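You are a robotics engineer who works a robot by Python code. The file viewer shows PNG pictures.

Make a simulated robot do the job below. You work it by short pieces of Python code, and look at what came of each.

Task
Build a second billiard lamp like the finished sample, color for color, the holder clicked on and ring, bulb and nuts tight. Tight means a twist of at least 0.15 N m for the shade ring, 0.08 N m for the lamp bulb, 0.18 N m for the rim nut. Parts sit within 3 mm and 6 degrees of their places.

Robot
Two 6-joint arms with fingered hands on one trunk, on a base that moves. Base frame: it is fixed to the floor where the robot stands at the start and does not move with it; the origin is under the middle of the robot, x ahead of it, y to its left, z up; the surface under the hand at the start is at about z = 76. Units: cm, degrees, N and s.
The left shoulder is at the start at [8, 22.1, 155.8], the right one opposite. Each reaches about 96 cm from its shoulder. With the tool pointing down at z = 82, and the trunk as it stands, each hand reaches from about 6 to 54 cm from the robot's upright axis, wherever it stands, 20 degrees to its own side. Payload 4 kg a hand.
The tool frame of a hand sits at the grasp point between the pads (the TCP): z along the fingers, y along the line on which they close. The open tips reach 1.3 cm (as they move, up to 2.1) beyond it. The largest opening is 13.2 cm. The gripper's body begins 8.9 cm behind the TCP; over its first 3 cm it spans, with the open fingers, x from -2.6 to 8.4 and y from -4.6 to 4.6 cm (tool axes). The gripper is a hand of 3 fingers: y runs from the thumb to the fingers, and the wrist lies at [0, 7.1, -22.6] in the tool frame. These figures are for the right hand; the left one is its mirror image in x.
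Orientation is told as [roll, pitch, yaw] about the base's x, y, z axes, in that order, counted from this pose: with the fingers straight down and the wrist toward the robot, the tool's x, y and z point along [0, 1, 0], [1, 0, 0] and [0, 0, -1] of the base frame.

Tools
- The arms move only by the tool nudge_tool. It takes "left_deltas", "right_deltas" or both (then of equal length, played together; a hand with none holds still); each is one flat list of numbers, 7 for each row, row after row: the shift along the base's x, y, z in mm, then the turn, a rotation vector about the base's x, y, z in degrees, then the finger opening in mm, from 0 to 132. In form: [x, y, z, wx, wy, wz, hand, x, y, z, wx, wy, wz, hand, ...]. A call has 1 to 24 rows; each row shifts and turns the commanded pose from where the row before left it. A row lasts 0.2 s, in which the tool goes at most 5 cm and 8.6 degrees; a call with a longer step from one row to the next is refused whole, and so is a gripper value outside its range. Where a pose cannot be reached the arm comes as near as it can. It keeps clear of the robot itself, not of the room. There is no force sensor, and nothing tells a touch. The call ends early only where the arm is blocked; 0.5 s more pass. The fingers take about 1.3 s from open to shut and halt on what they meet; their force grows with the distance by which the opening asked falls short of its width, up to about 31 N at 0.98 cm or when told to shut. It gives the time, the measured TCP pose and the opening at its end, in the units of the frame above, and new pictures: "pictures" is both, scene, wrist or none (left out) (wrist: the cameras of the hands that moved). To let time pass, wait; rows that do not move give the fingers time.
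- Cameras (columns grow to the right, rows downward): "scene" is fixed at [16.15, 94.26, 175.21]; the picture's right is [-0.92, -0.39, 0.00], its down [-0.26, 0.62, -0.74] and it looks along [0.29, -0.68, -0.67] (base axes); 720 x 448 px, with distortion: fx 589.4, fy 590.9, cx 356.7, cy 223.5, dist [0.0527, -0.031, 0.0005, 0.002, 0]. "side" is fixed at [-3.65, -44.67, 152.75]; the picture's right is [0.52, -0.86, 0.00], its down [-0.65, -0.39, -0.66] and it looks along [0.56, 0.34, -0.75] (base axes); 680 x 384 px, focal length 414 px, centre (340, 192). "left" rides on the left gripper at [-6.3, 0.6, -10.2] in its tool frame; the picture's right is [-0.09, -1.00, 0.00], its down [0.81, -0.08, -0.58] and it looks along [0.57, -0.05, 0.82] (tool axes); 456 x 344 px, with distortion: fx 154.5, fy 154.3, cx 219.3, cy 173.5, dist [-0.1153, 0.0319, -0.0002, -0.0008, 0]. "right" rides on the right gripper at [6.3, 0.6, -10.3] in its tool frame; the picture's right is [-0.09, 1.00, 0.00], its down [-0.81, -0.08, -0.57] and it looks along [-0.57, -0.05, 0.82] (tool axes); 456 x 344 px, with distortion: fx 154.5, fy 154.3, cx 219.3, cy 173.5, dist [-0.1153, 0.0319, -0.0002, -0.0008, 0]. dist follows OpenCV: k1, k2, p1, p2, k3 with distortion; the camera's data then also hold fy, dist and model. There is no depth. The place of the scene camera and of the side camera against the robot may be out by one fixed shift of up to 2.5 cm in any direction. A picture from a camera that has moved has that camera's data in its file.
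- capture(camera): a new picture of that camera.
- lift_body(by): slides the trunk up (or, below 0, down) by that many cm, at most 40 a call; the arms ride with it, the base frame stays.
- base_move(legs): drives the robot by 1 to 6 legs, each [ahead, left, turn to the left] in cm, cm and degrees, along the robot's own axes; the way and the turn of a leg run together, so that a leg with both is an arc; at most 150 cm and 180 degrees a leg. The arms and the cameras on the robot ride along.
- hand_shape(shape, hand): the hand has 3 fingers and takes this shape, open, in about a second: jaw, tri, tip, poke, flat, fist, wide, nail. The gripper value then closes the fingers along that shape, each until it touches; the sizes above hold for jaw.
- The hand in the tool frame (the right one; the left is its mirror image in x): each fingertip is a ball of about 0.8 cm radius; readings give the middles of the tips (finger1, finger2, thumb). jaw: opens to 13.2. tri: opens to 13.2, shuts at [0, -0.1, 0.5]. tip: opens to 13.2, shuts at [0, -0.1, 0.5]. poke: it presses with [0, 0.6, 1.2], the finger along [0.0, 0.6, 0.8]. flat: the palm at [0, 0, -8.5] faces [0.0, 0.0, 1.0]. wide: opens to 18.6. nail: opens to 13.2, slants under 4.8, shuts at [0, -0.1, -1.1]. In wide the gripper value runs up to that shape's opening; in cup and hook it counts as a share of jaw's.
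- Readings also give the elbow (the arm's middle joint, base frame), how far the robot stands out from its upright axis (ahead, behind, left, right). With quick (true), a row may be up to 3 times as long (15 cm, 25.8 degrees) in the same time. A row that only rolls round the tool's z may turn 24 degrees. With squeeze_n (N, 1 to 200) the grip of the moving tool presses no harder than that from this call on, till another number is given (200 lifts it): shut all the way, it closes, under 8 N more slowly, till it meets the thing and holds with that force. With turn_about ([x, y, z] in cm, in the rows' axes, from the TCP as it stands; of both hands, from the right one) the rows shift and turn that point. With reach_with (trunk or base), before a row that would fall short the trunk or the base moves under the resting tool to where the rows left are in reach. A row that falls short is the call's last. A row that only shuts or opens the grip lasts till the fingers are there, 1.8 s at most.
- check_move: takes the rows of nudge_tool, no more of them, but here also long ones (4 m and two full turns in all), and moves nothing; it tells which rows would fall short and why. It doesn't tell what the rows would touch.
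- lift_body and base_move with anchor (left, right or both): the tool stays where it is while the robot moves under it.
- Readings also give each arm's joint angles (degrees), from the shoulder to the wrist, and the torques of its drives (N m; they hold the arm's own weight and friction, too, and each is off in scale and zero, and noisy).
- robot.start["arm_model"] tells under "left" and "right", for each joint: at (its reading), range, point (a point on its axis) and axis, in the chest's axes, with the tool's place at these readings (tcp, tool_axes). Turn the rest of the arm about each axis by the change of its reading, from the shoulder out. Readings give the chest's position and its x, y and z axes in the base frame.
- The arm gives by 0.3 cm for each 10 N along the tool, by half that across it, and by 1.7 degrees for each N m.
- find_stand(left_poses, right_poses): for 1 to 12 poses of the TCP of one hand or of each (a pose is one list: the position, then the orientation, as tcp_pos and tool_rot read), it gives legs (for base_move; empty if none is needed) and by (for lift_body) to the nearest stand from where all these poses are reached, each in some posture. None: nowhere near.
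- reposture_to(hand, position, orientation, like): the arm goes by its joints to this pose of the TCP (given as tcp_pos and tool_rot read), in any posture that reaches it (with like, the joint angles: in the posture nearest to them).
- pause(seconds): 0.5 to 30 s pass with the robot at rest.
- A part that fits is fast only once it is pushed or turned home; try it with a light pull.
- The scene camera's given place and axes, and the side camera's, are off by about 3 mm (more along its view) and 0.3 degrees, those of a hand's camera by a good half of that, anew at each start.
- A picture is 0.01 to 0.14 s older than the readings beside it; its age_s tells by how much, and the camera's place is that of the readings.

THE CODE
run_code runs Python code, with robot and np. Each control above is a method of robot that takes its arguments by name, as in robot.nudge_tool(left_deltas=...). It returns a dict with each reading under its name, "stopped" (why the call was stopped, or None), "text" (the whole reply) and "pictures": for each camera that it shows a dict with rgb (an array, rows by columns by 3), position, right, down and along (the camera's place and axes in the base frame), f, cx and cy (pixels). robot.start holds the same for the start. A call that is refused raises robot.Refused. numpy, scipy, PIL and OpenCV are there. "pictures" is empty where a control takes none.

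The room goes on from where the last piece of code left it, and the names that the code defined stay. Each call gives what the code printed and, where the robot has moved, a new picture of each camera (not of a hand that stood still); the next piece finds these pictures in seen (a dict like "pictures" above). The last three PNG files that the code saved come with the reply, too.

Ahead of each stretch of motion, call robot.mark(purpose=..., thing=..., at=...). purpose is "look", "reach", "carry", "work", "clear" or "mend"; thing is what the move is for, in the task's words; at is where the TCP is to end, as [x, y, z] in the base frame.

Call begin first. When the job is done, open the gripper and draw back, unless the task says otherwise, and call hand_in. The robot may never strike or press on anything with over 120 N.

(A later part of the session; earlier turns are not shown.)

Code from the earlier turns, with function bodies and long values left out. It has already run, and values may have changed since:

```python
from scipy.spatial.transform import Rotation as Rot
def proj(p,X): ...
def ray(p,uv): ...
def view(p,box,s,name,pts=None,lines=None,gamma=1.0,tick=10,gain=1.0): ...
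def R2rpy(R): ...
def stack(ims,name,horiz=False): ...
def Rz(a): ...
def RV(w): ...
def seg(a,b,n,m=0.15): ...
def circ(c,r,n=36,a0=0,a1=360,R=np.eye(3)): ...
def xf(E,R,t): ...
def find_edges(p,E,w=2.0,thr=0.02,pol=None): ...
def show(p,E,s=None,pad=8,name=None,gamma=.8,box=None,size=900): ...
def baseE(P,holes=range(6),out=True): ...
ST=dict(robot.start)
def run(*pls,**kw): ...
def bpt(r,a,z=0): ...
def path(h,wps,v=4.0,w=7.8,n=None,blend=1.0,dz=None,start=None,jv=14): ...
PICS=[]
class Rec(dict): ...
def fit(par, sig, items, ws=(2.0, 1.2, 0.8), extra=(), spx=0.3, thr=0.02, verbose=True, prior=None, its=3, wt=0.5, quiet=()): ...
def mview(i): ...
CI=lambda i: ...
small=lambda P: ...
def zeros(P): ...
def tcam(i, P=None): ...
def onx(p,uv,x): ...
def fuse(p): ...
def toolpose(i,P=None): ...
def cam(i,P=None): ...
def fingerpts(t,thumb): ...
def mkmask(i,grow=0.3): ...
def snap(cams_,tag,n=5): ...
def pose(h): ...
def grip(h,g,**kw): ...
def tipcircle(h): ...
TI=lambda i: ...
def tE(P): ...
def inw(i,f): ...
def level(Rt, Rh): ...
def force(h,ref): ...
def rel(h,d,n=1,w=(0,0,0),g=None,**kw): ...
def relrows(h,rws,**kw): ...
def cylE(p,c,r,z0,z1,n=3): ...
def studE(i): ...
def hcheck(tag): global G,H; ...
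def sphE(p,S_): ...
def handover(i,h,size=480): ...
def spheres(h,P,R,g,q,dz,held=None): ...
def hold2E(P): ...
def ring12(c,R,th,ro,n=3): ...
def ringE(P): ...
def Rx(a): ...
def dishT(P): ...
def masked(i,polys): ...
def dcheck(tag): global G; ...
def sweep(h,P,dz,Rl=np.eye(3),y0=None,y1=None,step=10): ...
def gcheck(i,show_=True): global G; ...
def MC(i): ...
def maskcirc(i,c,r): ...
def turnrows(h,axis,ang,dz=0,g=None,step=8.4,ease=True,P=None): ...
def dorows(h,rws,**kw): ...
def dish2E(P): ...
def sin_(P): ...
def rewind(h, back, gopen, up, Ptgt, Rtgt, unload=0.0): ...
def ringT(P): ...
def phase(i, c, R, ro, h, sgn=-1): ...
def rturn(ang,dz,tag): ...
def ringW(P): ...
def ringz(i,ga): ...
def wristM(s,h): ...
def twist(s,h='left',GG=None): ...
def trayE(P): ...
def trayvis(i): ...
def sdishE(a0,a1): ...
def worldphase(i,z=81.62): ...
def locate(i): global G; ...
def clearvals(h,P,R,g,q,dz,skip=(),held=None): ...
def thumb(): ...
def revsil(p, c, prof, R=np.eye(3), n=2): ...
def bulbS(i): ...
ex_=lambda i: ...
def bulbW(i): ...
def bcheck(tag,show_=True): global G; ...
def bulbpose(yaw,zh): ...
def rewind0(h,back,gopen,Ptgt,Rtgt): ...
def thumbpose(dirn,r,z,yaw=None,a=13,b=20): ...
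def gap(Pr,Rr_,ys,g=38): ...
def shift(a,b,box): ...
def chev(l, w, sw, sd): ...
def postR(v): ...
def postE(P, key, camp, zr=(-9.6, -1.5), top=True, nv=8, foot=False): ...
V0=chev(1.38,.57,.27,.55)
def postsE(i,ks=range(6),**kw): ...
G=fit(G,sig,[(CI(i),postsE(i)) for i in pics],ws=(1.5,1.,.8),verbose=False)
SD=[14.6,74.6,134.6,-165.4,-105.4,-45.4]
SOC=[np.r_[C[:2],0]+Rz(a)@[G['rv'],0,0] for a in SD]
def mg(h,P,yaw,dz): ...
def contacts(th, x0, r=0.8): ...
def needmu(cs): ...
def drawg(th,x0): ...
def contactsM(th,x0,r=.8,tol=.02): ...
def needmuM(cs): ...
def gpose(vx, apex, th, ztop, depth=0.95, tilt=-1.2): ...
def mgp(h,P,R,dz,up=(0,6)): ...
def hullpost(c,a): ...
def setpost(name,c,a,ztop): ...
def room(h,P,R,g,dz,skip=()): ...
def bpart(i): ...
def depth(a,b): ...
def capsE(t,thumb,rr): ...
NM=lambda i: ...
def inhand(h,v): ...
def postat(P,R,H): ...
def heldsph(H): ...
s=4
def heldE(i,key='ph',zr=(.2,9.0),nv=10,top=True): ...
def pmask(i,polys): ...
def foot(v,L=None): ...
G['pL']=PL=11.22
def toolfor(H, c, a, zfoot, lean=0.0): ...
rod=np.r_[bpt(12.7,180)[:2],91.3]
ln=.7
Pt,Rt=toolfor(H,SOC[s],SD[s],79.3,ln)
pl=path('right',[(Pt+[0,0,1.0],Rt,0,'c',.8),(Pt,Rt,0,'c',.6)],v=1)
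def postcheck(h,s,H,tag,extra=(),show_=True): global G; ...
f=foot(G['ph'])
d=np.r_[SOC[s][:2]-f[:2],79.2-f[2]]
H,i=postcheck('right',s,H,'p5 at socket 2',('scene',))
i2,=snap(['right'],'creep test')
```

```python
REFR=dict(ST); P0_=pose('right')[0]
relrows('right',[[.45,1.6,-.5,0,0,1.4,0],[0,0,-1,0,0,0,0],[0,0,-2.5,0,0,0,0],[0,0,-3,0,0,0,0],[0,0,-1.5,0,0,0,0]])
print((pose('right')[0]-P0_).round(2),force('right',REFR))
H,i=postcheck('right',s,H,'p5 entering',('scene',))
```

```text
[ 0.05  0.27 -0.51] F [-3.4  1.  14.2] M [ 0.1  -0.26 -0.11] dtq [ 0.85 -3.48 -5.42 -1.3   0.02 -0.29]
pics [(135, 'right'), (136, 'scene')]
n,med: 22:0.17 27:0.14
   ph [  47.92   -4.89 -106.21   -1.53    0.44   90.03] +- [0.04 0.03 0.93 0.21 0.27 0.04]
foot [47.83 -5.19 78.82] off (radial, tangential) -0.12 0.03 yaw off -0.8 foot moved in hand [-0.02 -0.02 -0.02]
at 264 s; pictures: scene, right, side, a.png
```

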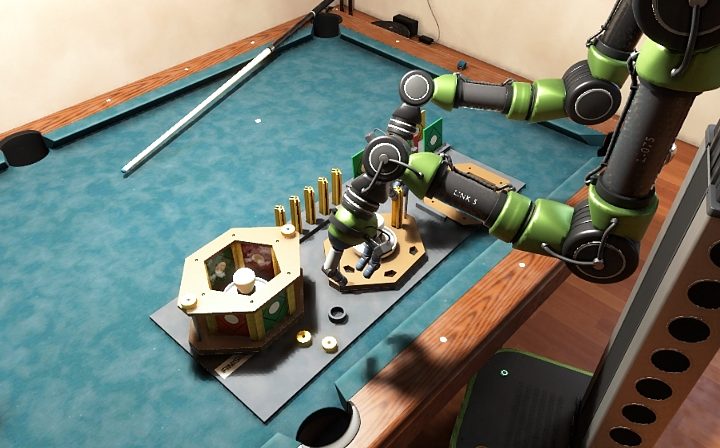

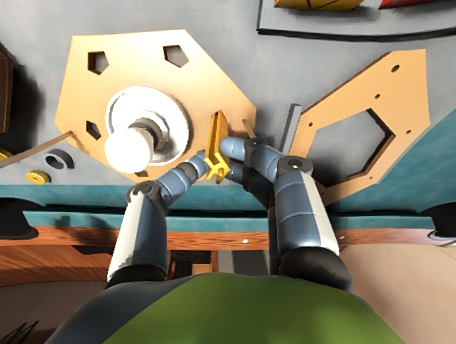

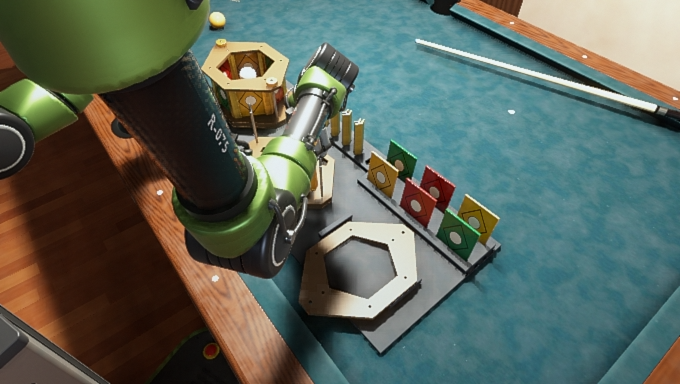

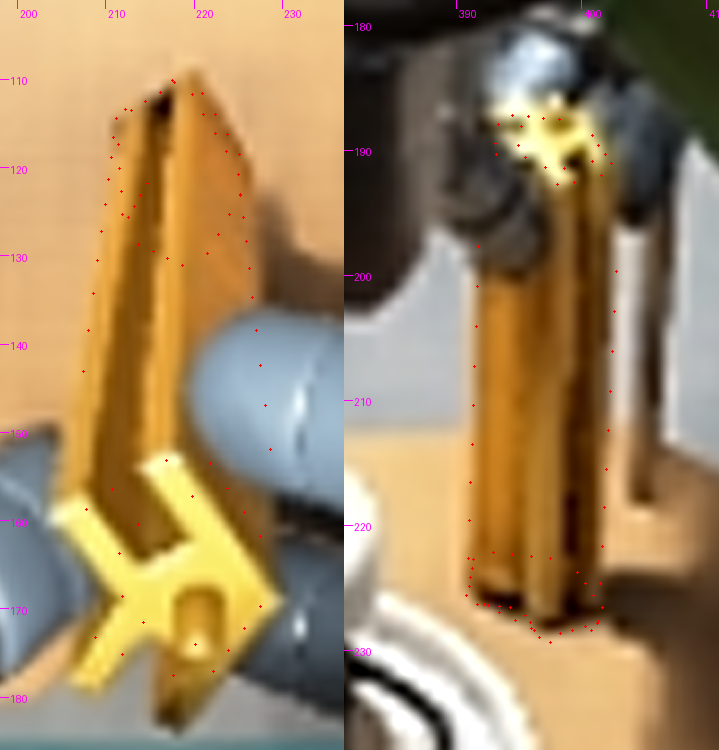

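```python
def heldE(i,key='ph',zr=(.15,8.5),nv=10,top=True,slot=None):
    cp=cam(i)['position']; slot=(PICS[i]['cam'] in('left','right')) if slot is None else slot
    def f(P):
        L=P['pL']; E=[postE(P,key,cp,zr=(-L+zr[0],-L+zr[1]),nv=nv,top=top)]
        v=P[key]; V=chev(P['pl'],P['pw'],P['psw'],P['psd']); v0=G[key]; c=(cp-np.array([v0[0],v0[1],v0[5]]))@postR(v0); F=[]
        for a,b in ((0,1),(13,0),(1,2),(5,6),(8,9),(12,13),(6,7),(7,8)):
            e=V0[b]-V0[a]; n=np.array([e[1],-e[0],0]); n/=np.linalg.norm(n); L_=np.linalg.norm(e)
            if n@(c-V0[a])>.5: F.append(seg(V[a]-[0,0,L],V[b]-[0,0,L],4 if L_>.7 else 2,.2 if L_>.7 else .35))
            if slot and L_<.5 and n@(c-V0[a])>2.5:
                k={1:2,5:5,8:9,12:12}[a]; F.append(seg(V[k]+[0,0,-L+1],V[k]+[0,0,-L+zr[1]+1],nv,0.))
        if F: E.append(xf(np.vstack(F),postR(v),np.array([v[0],v[1],v[5]])))
        return np.vstack(E)
    return f
G['ph'][5]+=.22; G['ph'][3]-=1.4; G['ph'][1]+=.08
Q=fit(G,dict(ph=[.15,.15,3,2,2,.2]),[(CI(i),heldE(i)),(CI(i+1),heldE(i+1,zr=(.2,7),top=False))],ws=(1.5,1.2,.8,.6))
f=foot(Q['ph']); print(f.round(2),(Rz(SD[s]).T@(f-SOC[s])).round(2))
sk=baseE(G,holes=[3],out=False)
stack([show(cam(i),heldE(i)(Q),size=750,gamma=1.0,pad=9),show(cam(i),sk,size=500,gamma=1.0,pad=6),show(cam(i+1),heldE(i+1)(Q),size=750,gamma=1.0,pad=9)],'a.png',True)
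```

```text
n,med: 50:0.15 26:0.13
   ph [  47.87   -4.77 -105.54   -3.46   -0.31   90.22] +- [0.04 0.02 0.68 0.13 0.23 0.06]
[47.93 -5.45 79.02] [ 0.1   0.2  79.02]
at 264 s; pictures: a.png
```

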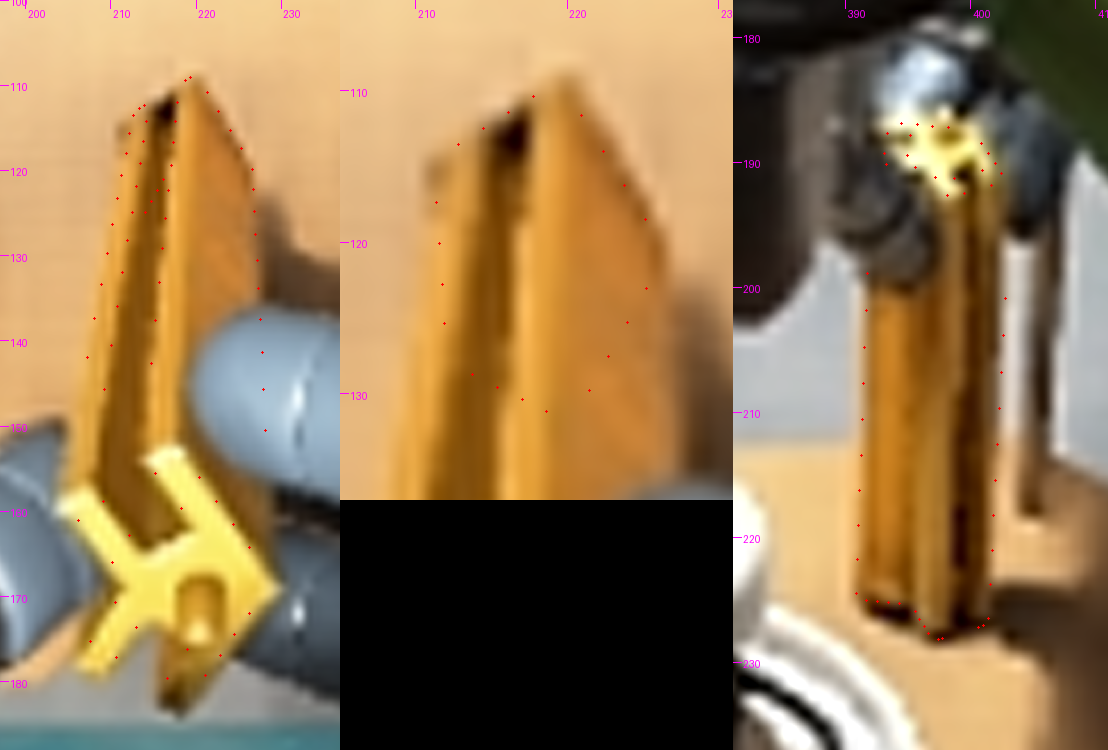

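```python
Gsave=G['ph'].copy(); Qnow=Q['ph'].copy(); hist={}
v0s={126:np.r_[63.18,-12.53,-108.8,0,0,88.06],127:np.r_[47.61,-5.28,-106.5,-.07,-2.58,92.83],130:np.r_[47.56,-5.14,-106.3,-1.1,-.2,90.65],132:np.r_[47.82,-5.14,-106,-1.7,0,90.53],135:Qnow}
ims=[]
for j,v0 in v0s.items():
    G['ph']=v0.copy(); zr=(1.5,8.5) if j==126 else (.15,8.5)
    it=[(CI(j),heldE(j,zr=zr))]
    if j!=126: it.append((CI(j+1),heldE(j+1,zr=(.2,7),top=False)))
    Qj=fit(G,dict(ph=[.1,.1,3,2,2,.1]),it,ws=(1.2,.8,.6),verbose=False); v=Qj['ph']; P,R=toolpose(j); f=foot(v); Rp=R.T@postR(v)
    print(j,PICS[j]['st']['clock'],'top in tool',((np.r_[v[:2],v[5]]-P)@R).round(2),'foot in tool',((f-P)@R).round(2),'yaw in tool %.1f'%np.degrees(np.arctan2(Rp[0,0],Rp[1,0])),'foot off',(Rz(SD[s]).T@(f-SOC[s])).round(2),'tcp',P.round(2),R2rpy(R).round(1))
    ims.append(show(cam(j),heldE(j)(Qj),size=640,gamma=1.0,pad=5))
G['ph']=Qnow; stack(ims,'a.png',True)
```

```text
126 257.3 top in tool [-0.02  0.32 -0.42] foot in tool [-0.13  0.04 10.8 ] yaw in tool -4.9 foot off [ 2.8  16.6  76.86] tcp [ 63.27 -12.24  87.65] [  -0.2   -1.  -108.7]
127 260.6 top in tool [-0.1   0.41 -0.37] foot in tool [ 0.47  0.02 10.83] yaw in tool -1.9 foot off [-0.09  0.35 81.6 ] tcp [47.76 -4.91 92.42] [-1.000e-01 -1.400e+00 -1.056e+02]
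130 262.2 top in tool [-0.11  0.32 -0.39] foot in tool [ 0.39  0.34 10.81] yaw in tool -2.6 foot off [ 0.24 -0.15 79.4 ] tcp [47.7  -4.85 90.21] [  -1.9   -1.6 -104.2]
132 263.0 top in tool [-0.11  0.31 -0.37] foot in tool [ 0.39  0.38 10.84] yaw in tool -2.5 foot off [ 0.22  0.11 79.26] tcp [47.97 -4.87 90.08] [  -2.    -1.6 -103.8]
135 264.4 top in tool [-0.15  0.22 -0.6 ] foot in tool [ 0.42  0.53 10.6 ] yaw in tool -3.3 foot off [ 0.1   0.2  79.02] tcp [48.04 -4.6  89.6 ] [  -1.9   -1.8 -102.2]
at 264 s; pictures: a.png
```

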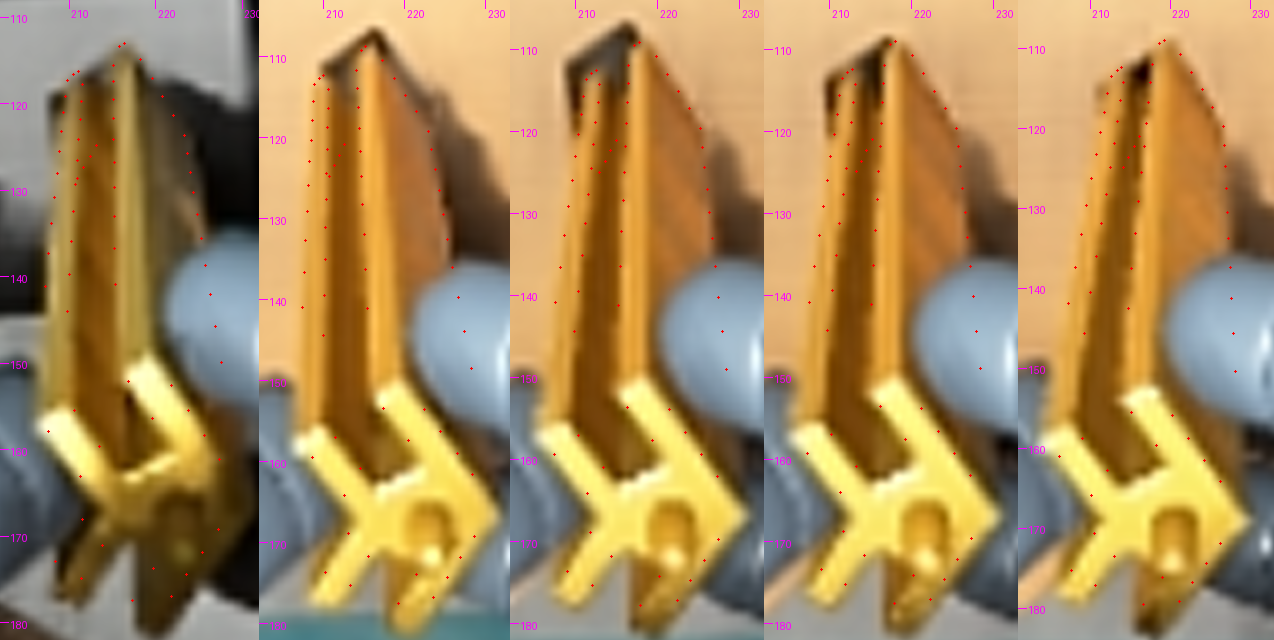

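```python
for j in (126,127,130,132,135): print(j,PICS[j]['st']['right_fingertips'],PICS[j]['st']['right_joint torques'])
def onx(q,uv,x):
    v=ray(q,uv)[0]; return q['position']+v*(x-q['position'][0])/v[0]
q=tcam(119)
for x in (1.9,2.05,2.2): print(x,'dip',onx(q,(274,141),x).round(2),'pip',onx(q,(309.5,166),x).round(2))
print(fingerpts(np.array([1.2,2.45,.5]),False))
def rodE(a=180,z1=91.3):
    b=bpt(12.7,a); return seg(b,np.r_[b[:2],z1],14,0)
def fingE(j):
    P,R=toolpose(j); E=[]
    for k,t in enumerate(np.array(PICS[j]['st']['right_fingertips'])):
        J=fingerpts(t,k==2); E+=[seg(J[a],J[a+1],5,0) for a in range(2)]
    return xf(np.vstack(E),R,P)
j2,k2=snap(['side','left'],'stuck on edge')
stack([show(cam(135),np.vstack([rodE(),fingE(135)]),size=750,pad=12),show(cam(136),np.vstack([rodE(),fingE(135)]),size=750,pad=12)],'a.png',True)
stack([show(cam(j2),np.vstack([rodE(),fingE(135)]),size=750,pad=12),show(cam(129),np.vstack([rodE(),fingE(127)]),size=750,pad=12)],'b.png',True)
```

```text
126 [[1.24, 1.12, 0.54], [-1.21, 0.99, 0.61], [0.02, -1.27, 0.38]] [0.99, 14.51, -0.84, 10.45, 0.72, -0.17, 0.01]
127 [[1.24, 1.12, 0.54], [-1.21, 0.99, 0.61], [-0.04, -1.13, 0.37]] [1.26, 7.9, -0.43, 10.28, 0.81, 0.11, -0.07]
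130 [[1.24, 1.12, 0.54], [-1.23, 1.05, 0.45], [-0.03, -1.19, 0.36]] [0.54, 8.46, -0.73, 10.55, 0.8, 0.11, -0.11]
132 [[1.24, 1.12, 0.54], [-1.23, 1.05, 0.45], [-0.03, -1.19, 0.36]] [1.16, 9.64, -0.6, 10.29, 0.32, 0.32, -0.1]
135 [[1.18, 0.97, 0.4], [-1.15, 0.85, 0.44], [-0.03, -1.19, 0.36]] [2.01, 6.16, -0.4, 4.87, -0.98, 0.34, -0.39]
1.9 dip [ 1.9   4.07 -0.86] pip [ 1.9   4.95 -4.17]
2.05 dip [ 2.05  3.96 -1.19] pip [ 2.05  4.81 -4.39]
2.2 dip [ 2.2   3.85 -1.51] pip [ 2.2   4.67 -4.6 ]
[array([1.2 , 2.45, 0.5 ]), array([ 1.2   ,  3.9845, -1.832 ]), array([ 1.2   ,  4.9125, -4.8   ]), array([ 1.2,  2.8, -9.2])]
pics [(137, 'side'), (138, 'left')]
at 264 s; pictures: a.png, b.png
```

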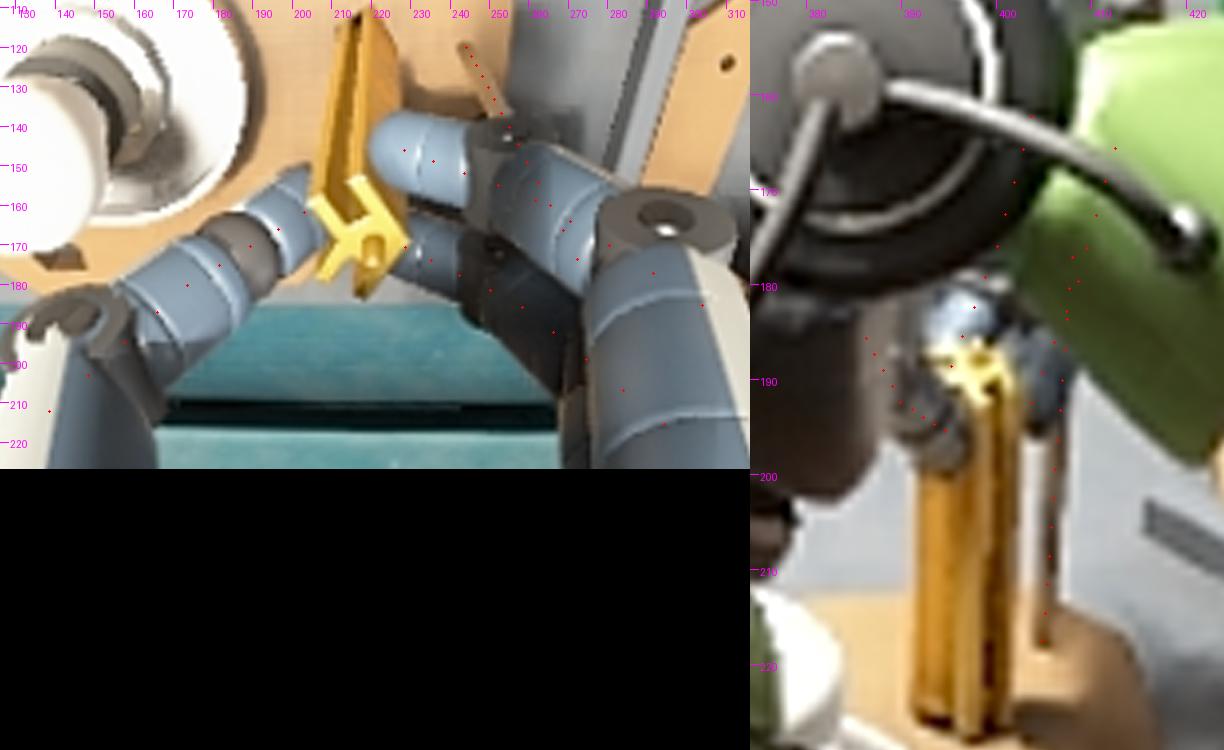

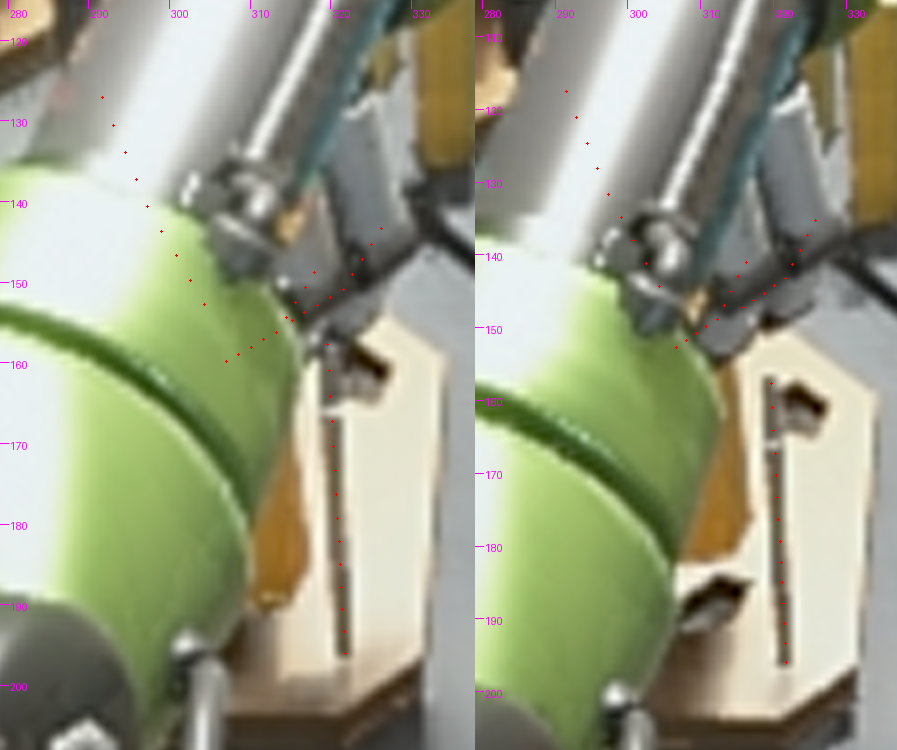

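```python
G['ph']=Qnow.copy(); H=inhand('right',G['ph']); H=(H[0]+[0,0,.08],H[1])
P132,R132=toolpose(132); Pc=P132+[.045,.16,-.85]; Rc_=Rz(1.4)@R132
for ln in (0,.5,1,1.5):
    Pt,Rt=toolfor(H,SOC[s],SD[s],78.5,ln); print(ln,((rod-Pt)@Rt).round(2),R2rpy(Rt).round(1))
Pt,Rt=toolfor(H,SOC[s],SD[s],79.25,.8); Rt=RV(Rz(SD[s])@[0,-.8,0])@Rt; Pt=np.r_[SOC[s][:2],79.25]-Rt@(H[0]+H[1]@[0,0,-PL])
d=(Pt-Pc)*10; dw=np.degrees(Rot.from_matrix(Rt@Rc_.T).as_rotvec()); print(d.round(1),dw.round(1))
robot.mark(purpose='mend',thing='first post: lift off the socket edge and centre',at=[float(x) for x in Pt])
relrows('right',[[0,0,5,0,0,0,0],[d[0]/2,d[1]/2,d[2]-5]+list(dw/2)+[0],[d[0]/2,d[1]/2,0]+list(dw/2)+[0]])
print(force('right',REFR),ST['right_fingertips'])
def postcheck(h,s,H,tag,extra=(),show_=True):
    global G
    ids=snap([h]+list(extra),tag); i=ids[0]; locate(i); G['ph']=postat(*toolpose(i),H); v0=G['ph'].copy()
    items=lambda:[(CI(i),heldE(i))]+[(CI(j),heldE(j,zr=(.2,7),top=False)) for j in ids[1:]]
    best=None; R=toolpose(i)[1]
    for a in (0,-1.3,1.3,-2.6,2.6):
        G['ph']=v0.copy(); G['ph'][3:5]+=(R[:,0]*a)[:2]
        Q=fit(G,dict(ph=[.1,.1,3,2,2,.1]),items(),ws=(1.2,.8,.6),verbose=False,prior={'ph':v0})
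        m,nn,ok,b=find_edges(cam(i,Q),heldE(i)(Q),.5); sc_=(b*ok).sum()
        if best is None or sc_>best[0]: best=(sc_,Q,a)
    G=best[1]; v=G['ph']; f=foot(v); u=Rz(SD[s]).T@(f-SOC[s]); tl=Rz(SD[s]).T@postR(v)[:,2]
    print('foot',f.round(2),'off (radial, tangential) %.2f %.2f'%(u[0],u[1]),'yaw off %.1f'%((v[2]-SD[s]+180)%360-180),'top leans (rad,tan) deg',np.degrees(tl[:2]).round(1),'foot moved in hand',(f-foot(v0)).round(2),'score %.1f'%best[0],best[2])
    if show_:
        sk=baseE(G,holes=[int(round((SD[s]-G['bth'])/60))%6],out=False)
        stack([show(cam(i),heldE(i)(G),size=750,gamma=1.0,pad=7),show(cam(i),sk,size=560,gamma=1.0,pad=6)]+[show(cam(j),np.vstack([heldE(j)(G),sk]),size=750,gamma=1.0,pad=9) for j in ids[1:]],'a.png',True)
    return inhand(h,G['ph']),i
H,i=postcheck('right',s,H,'p5 lifted again',('scene',))
```

```text
0 [-0.42  3.37 -2.19] [  -2.9    1.5 -102. ]
0.5 [-0.31  3.37 -2.19] [  -2.4    1.5 -102. ]
1 [-0.2   3.38 -2.2 ] [  -1.9    1.5 -102. ]
1.5 [-0.08  3.39 -2.2 ] [  -1.4    1.5 -102. ]
[-1.8 -2.   7. ] [ 2.3 -0.3  0.4]
F [-0.3  4.9  1. ] M [-0.21  0.14 -0.17] dtq [ 2.16 -1.27 -0.24 -0.92 -0.15 -0.32] [[1.18, 0.97, 0.4], [-1.11, 0.88, 0.46], [0.0, -1.15, 0.44]]
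pics [(139, 'right'), (140, 'scene')]
foot [47.73 -5.04 79.26] off (radial, tangential) -0.23 -0.11 yaw off -0.4 top leans (rad,tan) deg [ 0.2 -0.3] foot moved in hand [-0.03  0.28  0.02] score 9.7 1.3
at 265 s; pictures: scene, right, side, a.png
```

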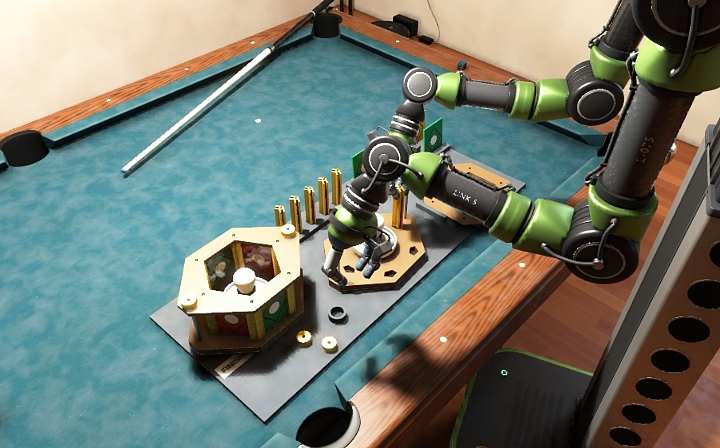

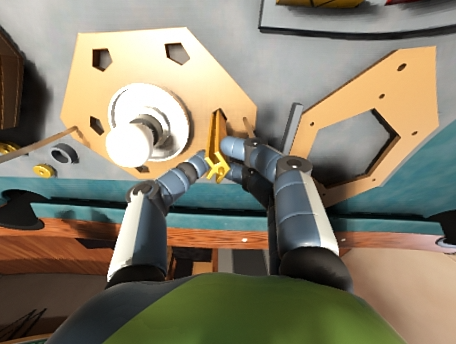

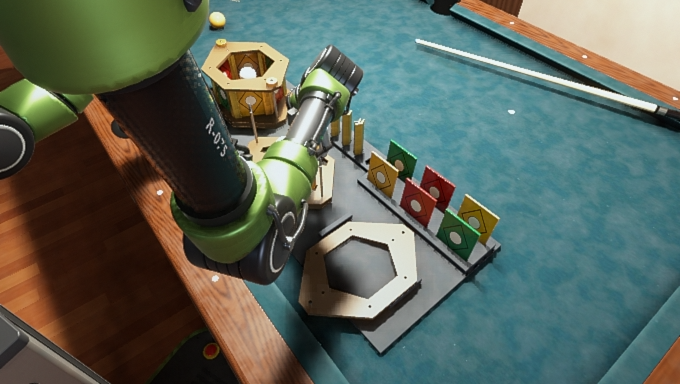

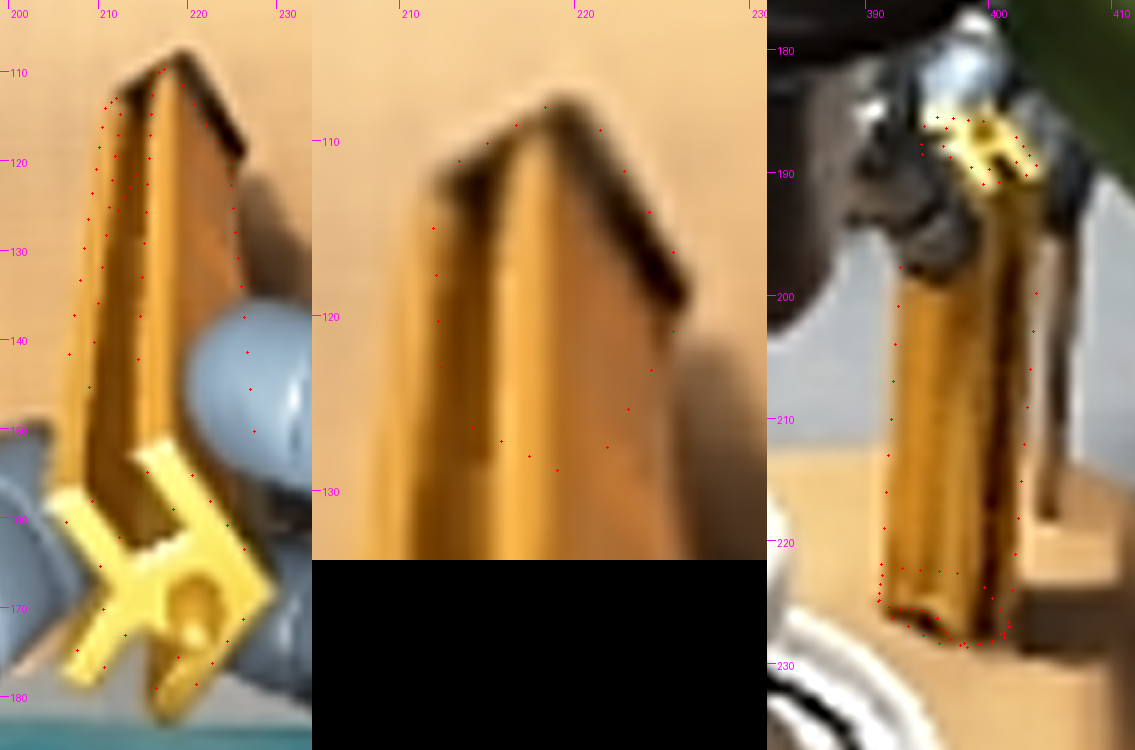

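```python
def nudgefoot(h,s,z=None,dyaw=True,frac=1.):
    f=foot(G['ph']); d=np.r_[(SOC[s][:2]-f[:2])*frac,0 if z is None else z-f[2]]; dy=-((G['ph'][2]-SD[s]+180)%360-180) if dyaw else 0
    P=pose(h)[0]; o=np.r_[P[:2]-f[:2],0]; d=d+Rz(dy)@o-o; print('shift',d.round(2),round(dy,1)); rel(h,d,1,w=(0,0,dy))
nudgefoot('right',s,79.2,dyaw=False,frac=.95)
H,i=postcheck('right',s,H,'p5 centred',('scene',))
```

```text
shift [ 0.04 -0.24 -0.06] 0
pics [(141, 'right'), (142, 'scene')]
foot [47.72 -5.18 79.24] off (radial, tangential) -0.10 -0.07 yaw off -0.3 top leans (rad,tan) deg [0. 0.] foot moved in hand [-0.04  0.    0.01] score 10.7 0
at 266 s; pictures: scene, side, a.png
```

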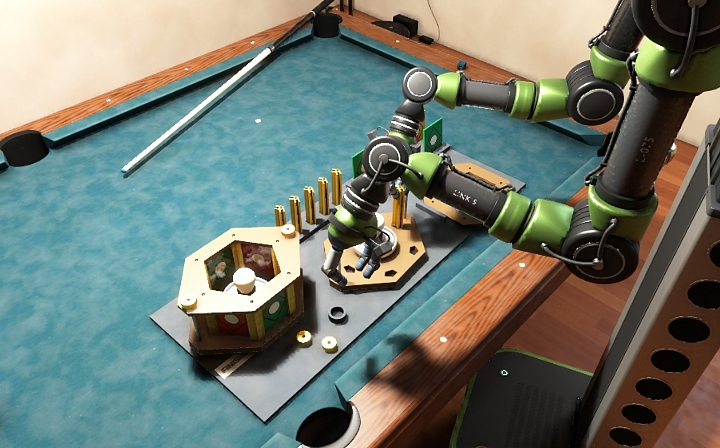

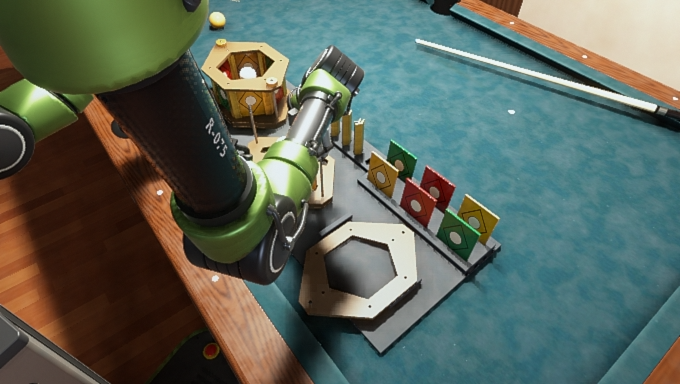

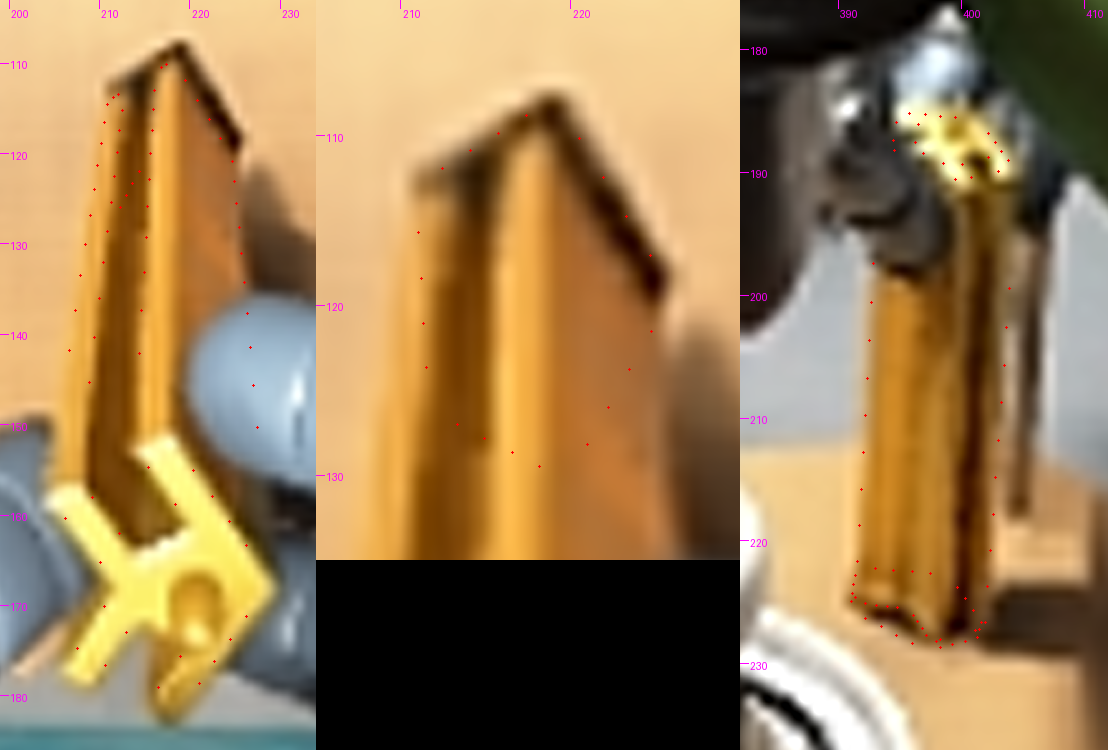

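```python
nudgefoot('right',s,79.04,dyaw=False,frac=.85)
H,i=postcheck('right',s,H,'p5 centred 2',('scene',))
```

```text
shift [ 0.04 -0.1  -0.2 ] 0
pics [(143, 'right'), (144, 'scene')]
foot [47.71 -5.29 79.09] off (radial, tangential) 0.01 -0.06 yaw off -0.7 top leans (rad,tan) deg [0.3 0.1] foot moved in hand [-0.    0.05  0.02] score 10.2 0
at 266 s; pictures: scene, side, a.png
```

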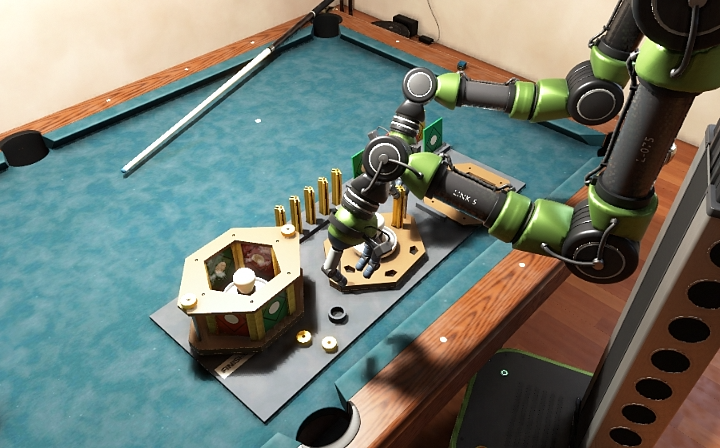

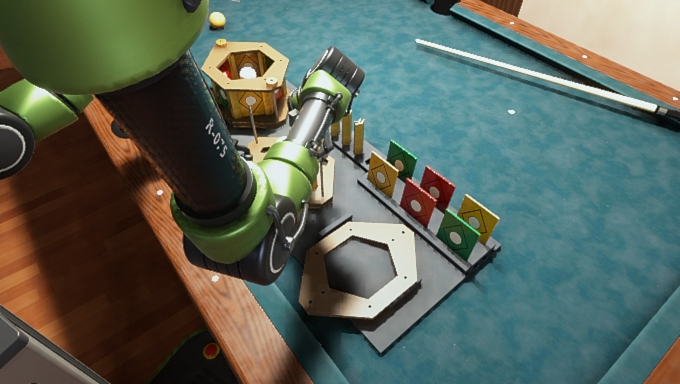

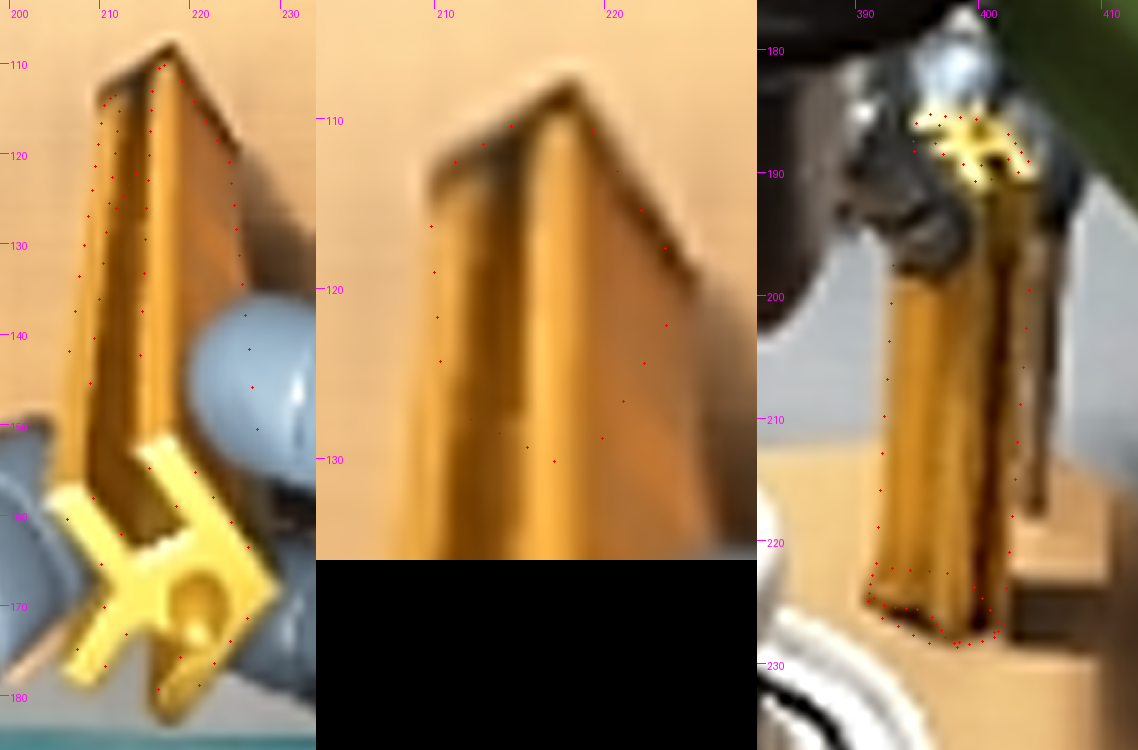

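```python
robot.mark(purpose='carry',thing='first post into its socket',at=[47.8,-5.1,89.2])
REFR=dict(ST); P0_=pose('right')[0]
relrows('right',[[.5,-.1,-1,0,0,0,0],[0,0,-1.5,0,0,0,0],[0,0,-2,0,0,0,0]])
print((pose('right')[0]-P0_).round(2),force('right',REFR))
H,i=postcheck('right',s,H,'p5 entering 2',('scene',))
```

```text
[ 0.19 -0.2  -0.61] F [-1.3 -4.3 -1.3] M [0.14 0.05 0.01] dtq [-1.74  1.9   1.21  0.77  0.53 -0.07]
pics [(145, 'right'), (146, 'scene')]
foot [47.89 -5.45 78.61] off (radial, tangential) 0.11 0.16 yaw off 0.9 top leans (rad,tan) deg [ 0.8 -0.3] foot moved in hand [0.14 0.   0.01] score 11.9 0
at 267 s; pictures: scene, right, side, a.png
```

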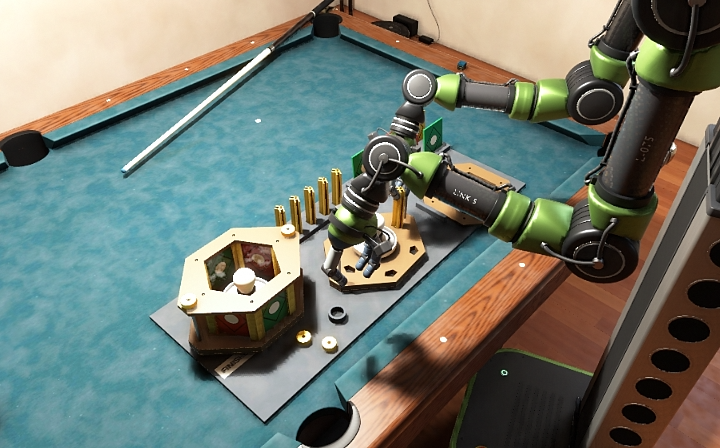

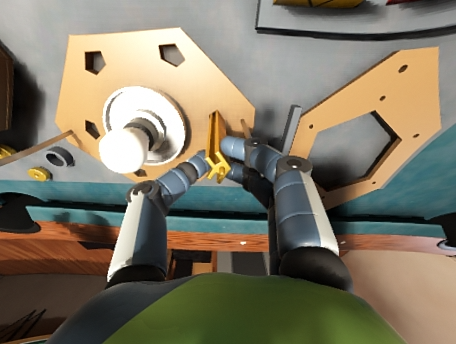

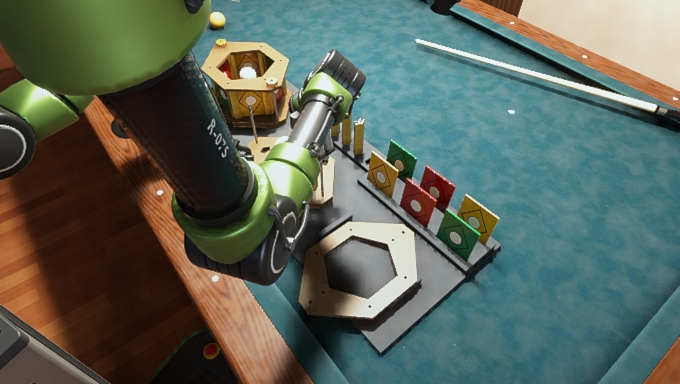

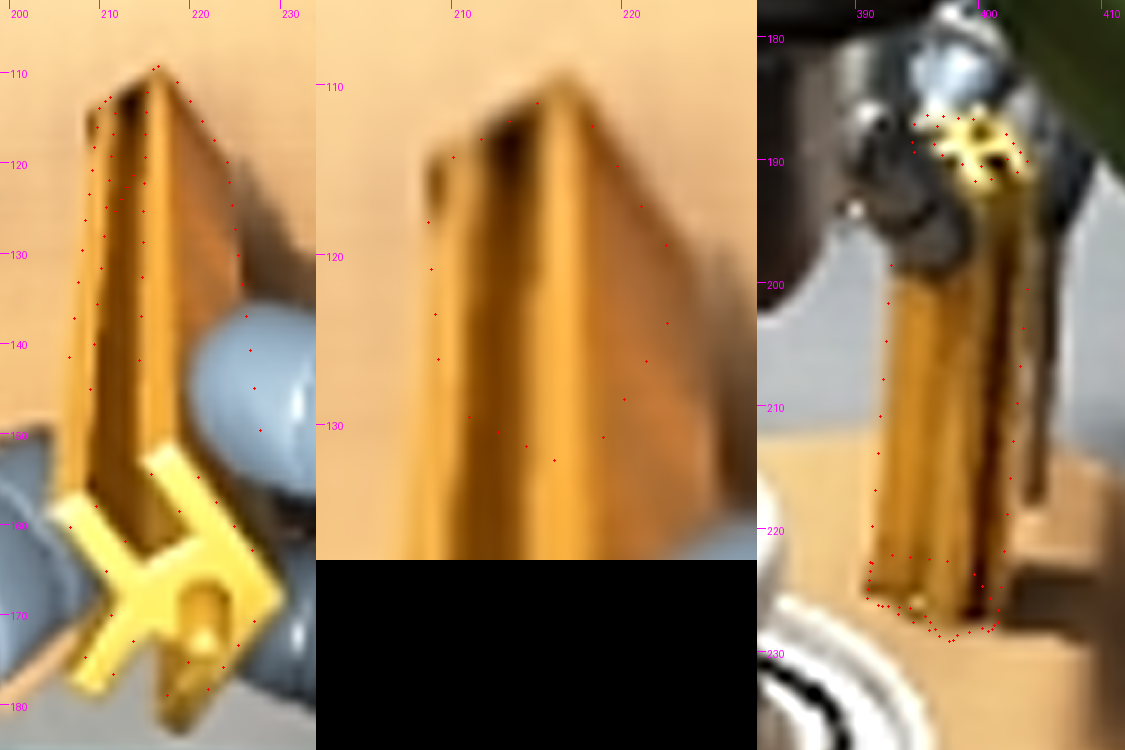

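```python
P,R=toolpose(i); print('rod top in tool',((rod-P)@R).round(2),ST['right_fingertips'],R2rpy(R).round(1))
print('post top in tool',H[0].round(2))
def fingerpts(t,thumb):
    sg=-1 if thumb else 1; y=t[1]*sg; pip=np.array([t[0],sg*min(5.7,4.2+.25*y),-4.5]); b=np.array([t[0],sg*2.8,-9.2]); dip=np.array([t[0],sg*min(y+1.75-.08*y,y+(abs(pip[1])-y)*.44+.5),-1.3])
    return [np.array(t,float),dip,pip,b]
def rodgap(P,R,tips,rodp):
    pts=np.array([np.r_[rodp[:2],z] for z in np.arange(88,91.31,.05)]); rr=np.clip(.1+(91.3-pts[:,2])*.5,0,.3); T=(pts-P)@R; out=[]
    for t in tips[:2]:
        J=fingerpts(np.array(t),False); best=9
        for a in range(2):
            for f in np.linspace(0,1,15): best=min(best,(np.linalg.norm(T-(J[a]+(J[a+1]-J[a])*f),axis=1)-rr-(.78 if a==0 else .85)).min())
        out.append(round(best,2))
    return out
tips=[[1.2,1.0,.5],[-1.2,1.0,.5]]; tipo=[[1.2,1.5,.5],[-1.2,1.5,.5]]
tg=Rz(SD[s])@[0,1,0]; rd=Rz(SD[s])@[1,0,0]
for dt in (0,-.2,-.4):
    for dz in (0,-.4,-.8): print(dt,dz,rodgap(P+tg*dt-rd*.15+[0,0,dz],R,tips,rod),rodgap(P+tg*dt-rd*.15+[0,0,dz],R,tipo,rod))
j2,=snap(['side'],'p5 entered')
stack([show(cam(i),np.vstack([rodE(),fingE(i)]),size=750,pad=12),show(cam(j2),np.vstack([rodE(),fingE(i)]),size=750,pad=12)],'a.png',True)
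```

```text
rod top in tool [-0.4   3.2  -2.07] [[1.24, 1.09, 0.54], [-1.23, 1.0, 0.48], [0.0, -1.15, 0.44]] [  -2.2    0.2 -102. ]
post top in tool [-0.07  0.29 -0.6 ]
0 0 [np.float64(0.5), np.float64(-0.23)] [np.float64(0.44), np.float64(-0.34)]
0 -0.4 [np.float64(0.47), np.float64(-0.33)] [np.float64(0.44), np.float64(-0.35)]
0 -0.8 [np.float64(0.47), np.float64(-0.37)] [np.float64(0.44), np.float64(-0.35)]
-0.2 0 [np.float64(0.31), np.float64(-0.05)] [np.float64(0.24), np.float64(-0.14)]
-0.2 -0.4 [np.float64(0.28), np.float64(-0.13)] [np.float64(0.24), np.float64(-0.15)]
-0.2 -0.8 [np.float64(0.27), np.float64(-0.17)] [np.float64(0.24), np.float64(-0.15)]
-0.4 0 [np.float64(0.12), np.float64(0.13)] [np.float64(0.05), np.float64(0.06)]
-0.4 -0.4 [np.float64(0.08), np.float64(0.06)] [np.float64(0.05), np.float64(0.05)]
-0.4 -0.8 [np.float64(0.07), np.float64(0.03)] [np.float64(0.05), np.float64(0.05)]
pics [(147, 'side')]
at 267 s; pictures: a.png
```

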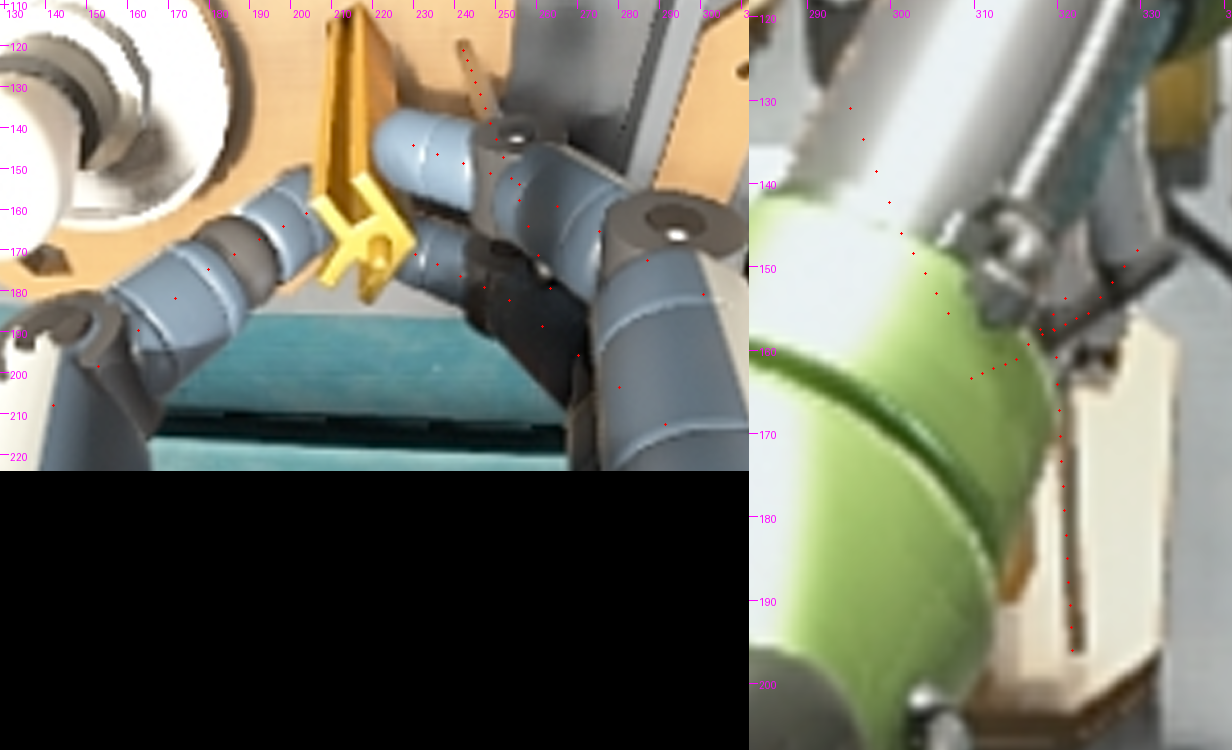

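```python
d=(tg*-.36-rd*.15)*10
relrows('right',[[d[0]/2,d[1]/2,0,0,0,0,0],[d[0]/2,d[1]/2,0,0,0,0,0],[0,0,-1.5,0,0,0,0],[0,0,-1.5,0,0,0,0]])
print(force('right',REFR),((rod-pose('right')[0])@pose('right')[1]).round(2))
robot.mark(purpose='clear',thing='first post',at=[47.5,-5,94])
grip('right',13)
i,j=snap(['right','scene'],'p5 released'); locate(i)
G['ph']=np.r_[SOC[s][:2],SD[s],0,0,89.0]
Q=fit(G,dict(ph=[.15,.15,3,1,1,.3]),[(CI(i),lambda P:postE(P,'ph',cam(i)['position'],zr=(-9.6,-2))),(CI(j),lambda P:postE(P,'ph',cam(j)['position'],zr=(-9.6,-3),top=False))],ws=(2,1.2,.8))
stack([show(cam(x),postE(Q,'ph',cam(x)['position']),size=700,pad=20) for x in (i,j)],'a.png',True)
```

```text
F [ 4.  -5.9 -2.9] M [ 0.11  0.   -0.06] dtq [-3.26 -0.13  0.44  1.6  -0.59  0.41] [-0.19  3.27 -2.36]
  right width 1.08 tips [[1.24, 1.32, 0.38], [-1.23, 1.34, 0.57], [0.0, -1.66, 0.56]] tcp [47.77, -5.11, 88.91] [-2.1, 0.4, -101.5]
pics [(148, 'right'), (149, 'scene')]
n,med: 19:0.11 16:0.15
   ph [  47.87   -5.34 -103.59   -0.32    0.17   89.05] +- [0.06 0.02 1.33 0.29 0.51 0.11]
at 269 s; pictures: scene, right, side, a.png
```

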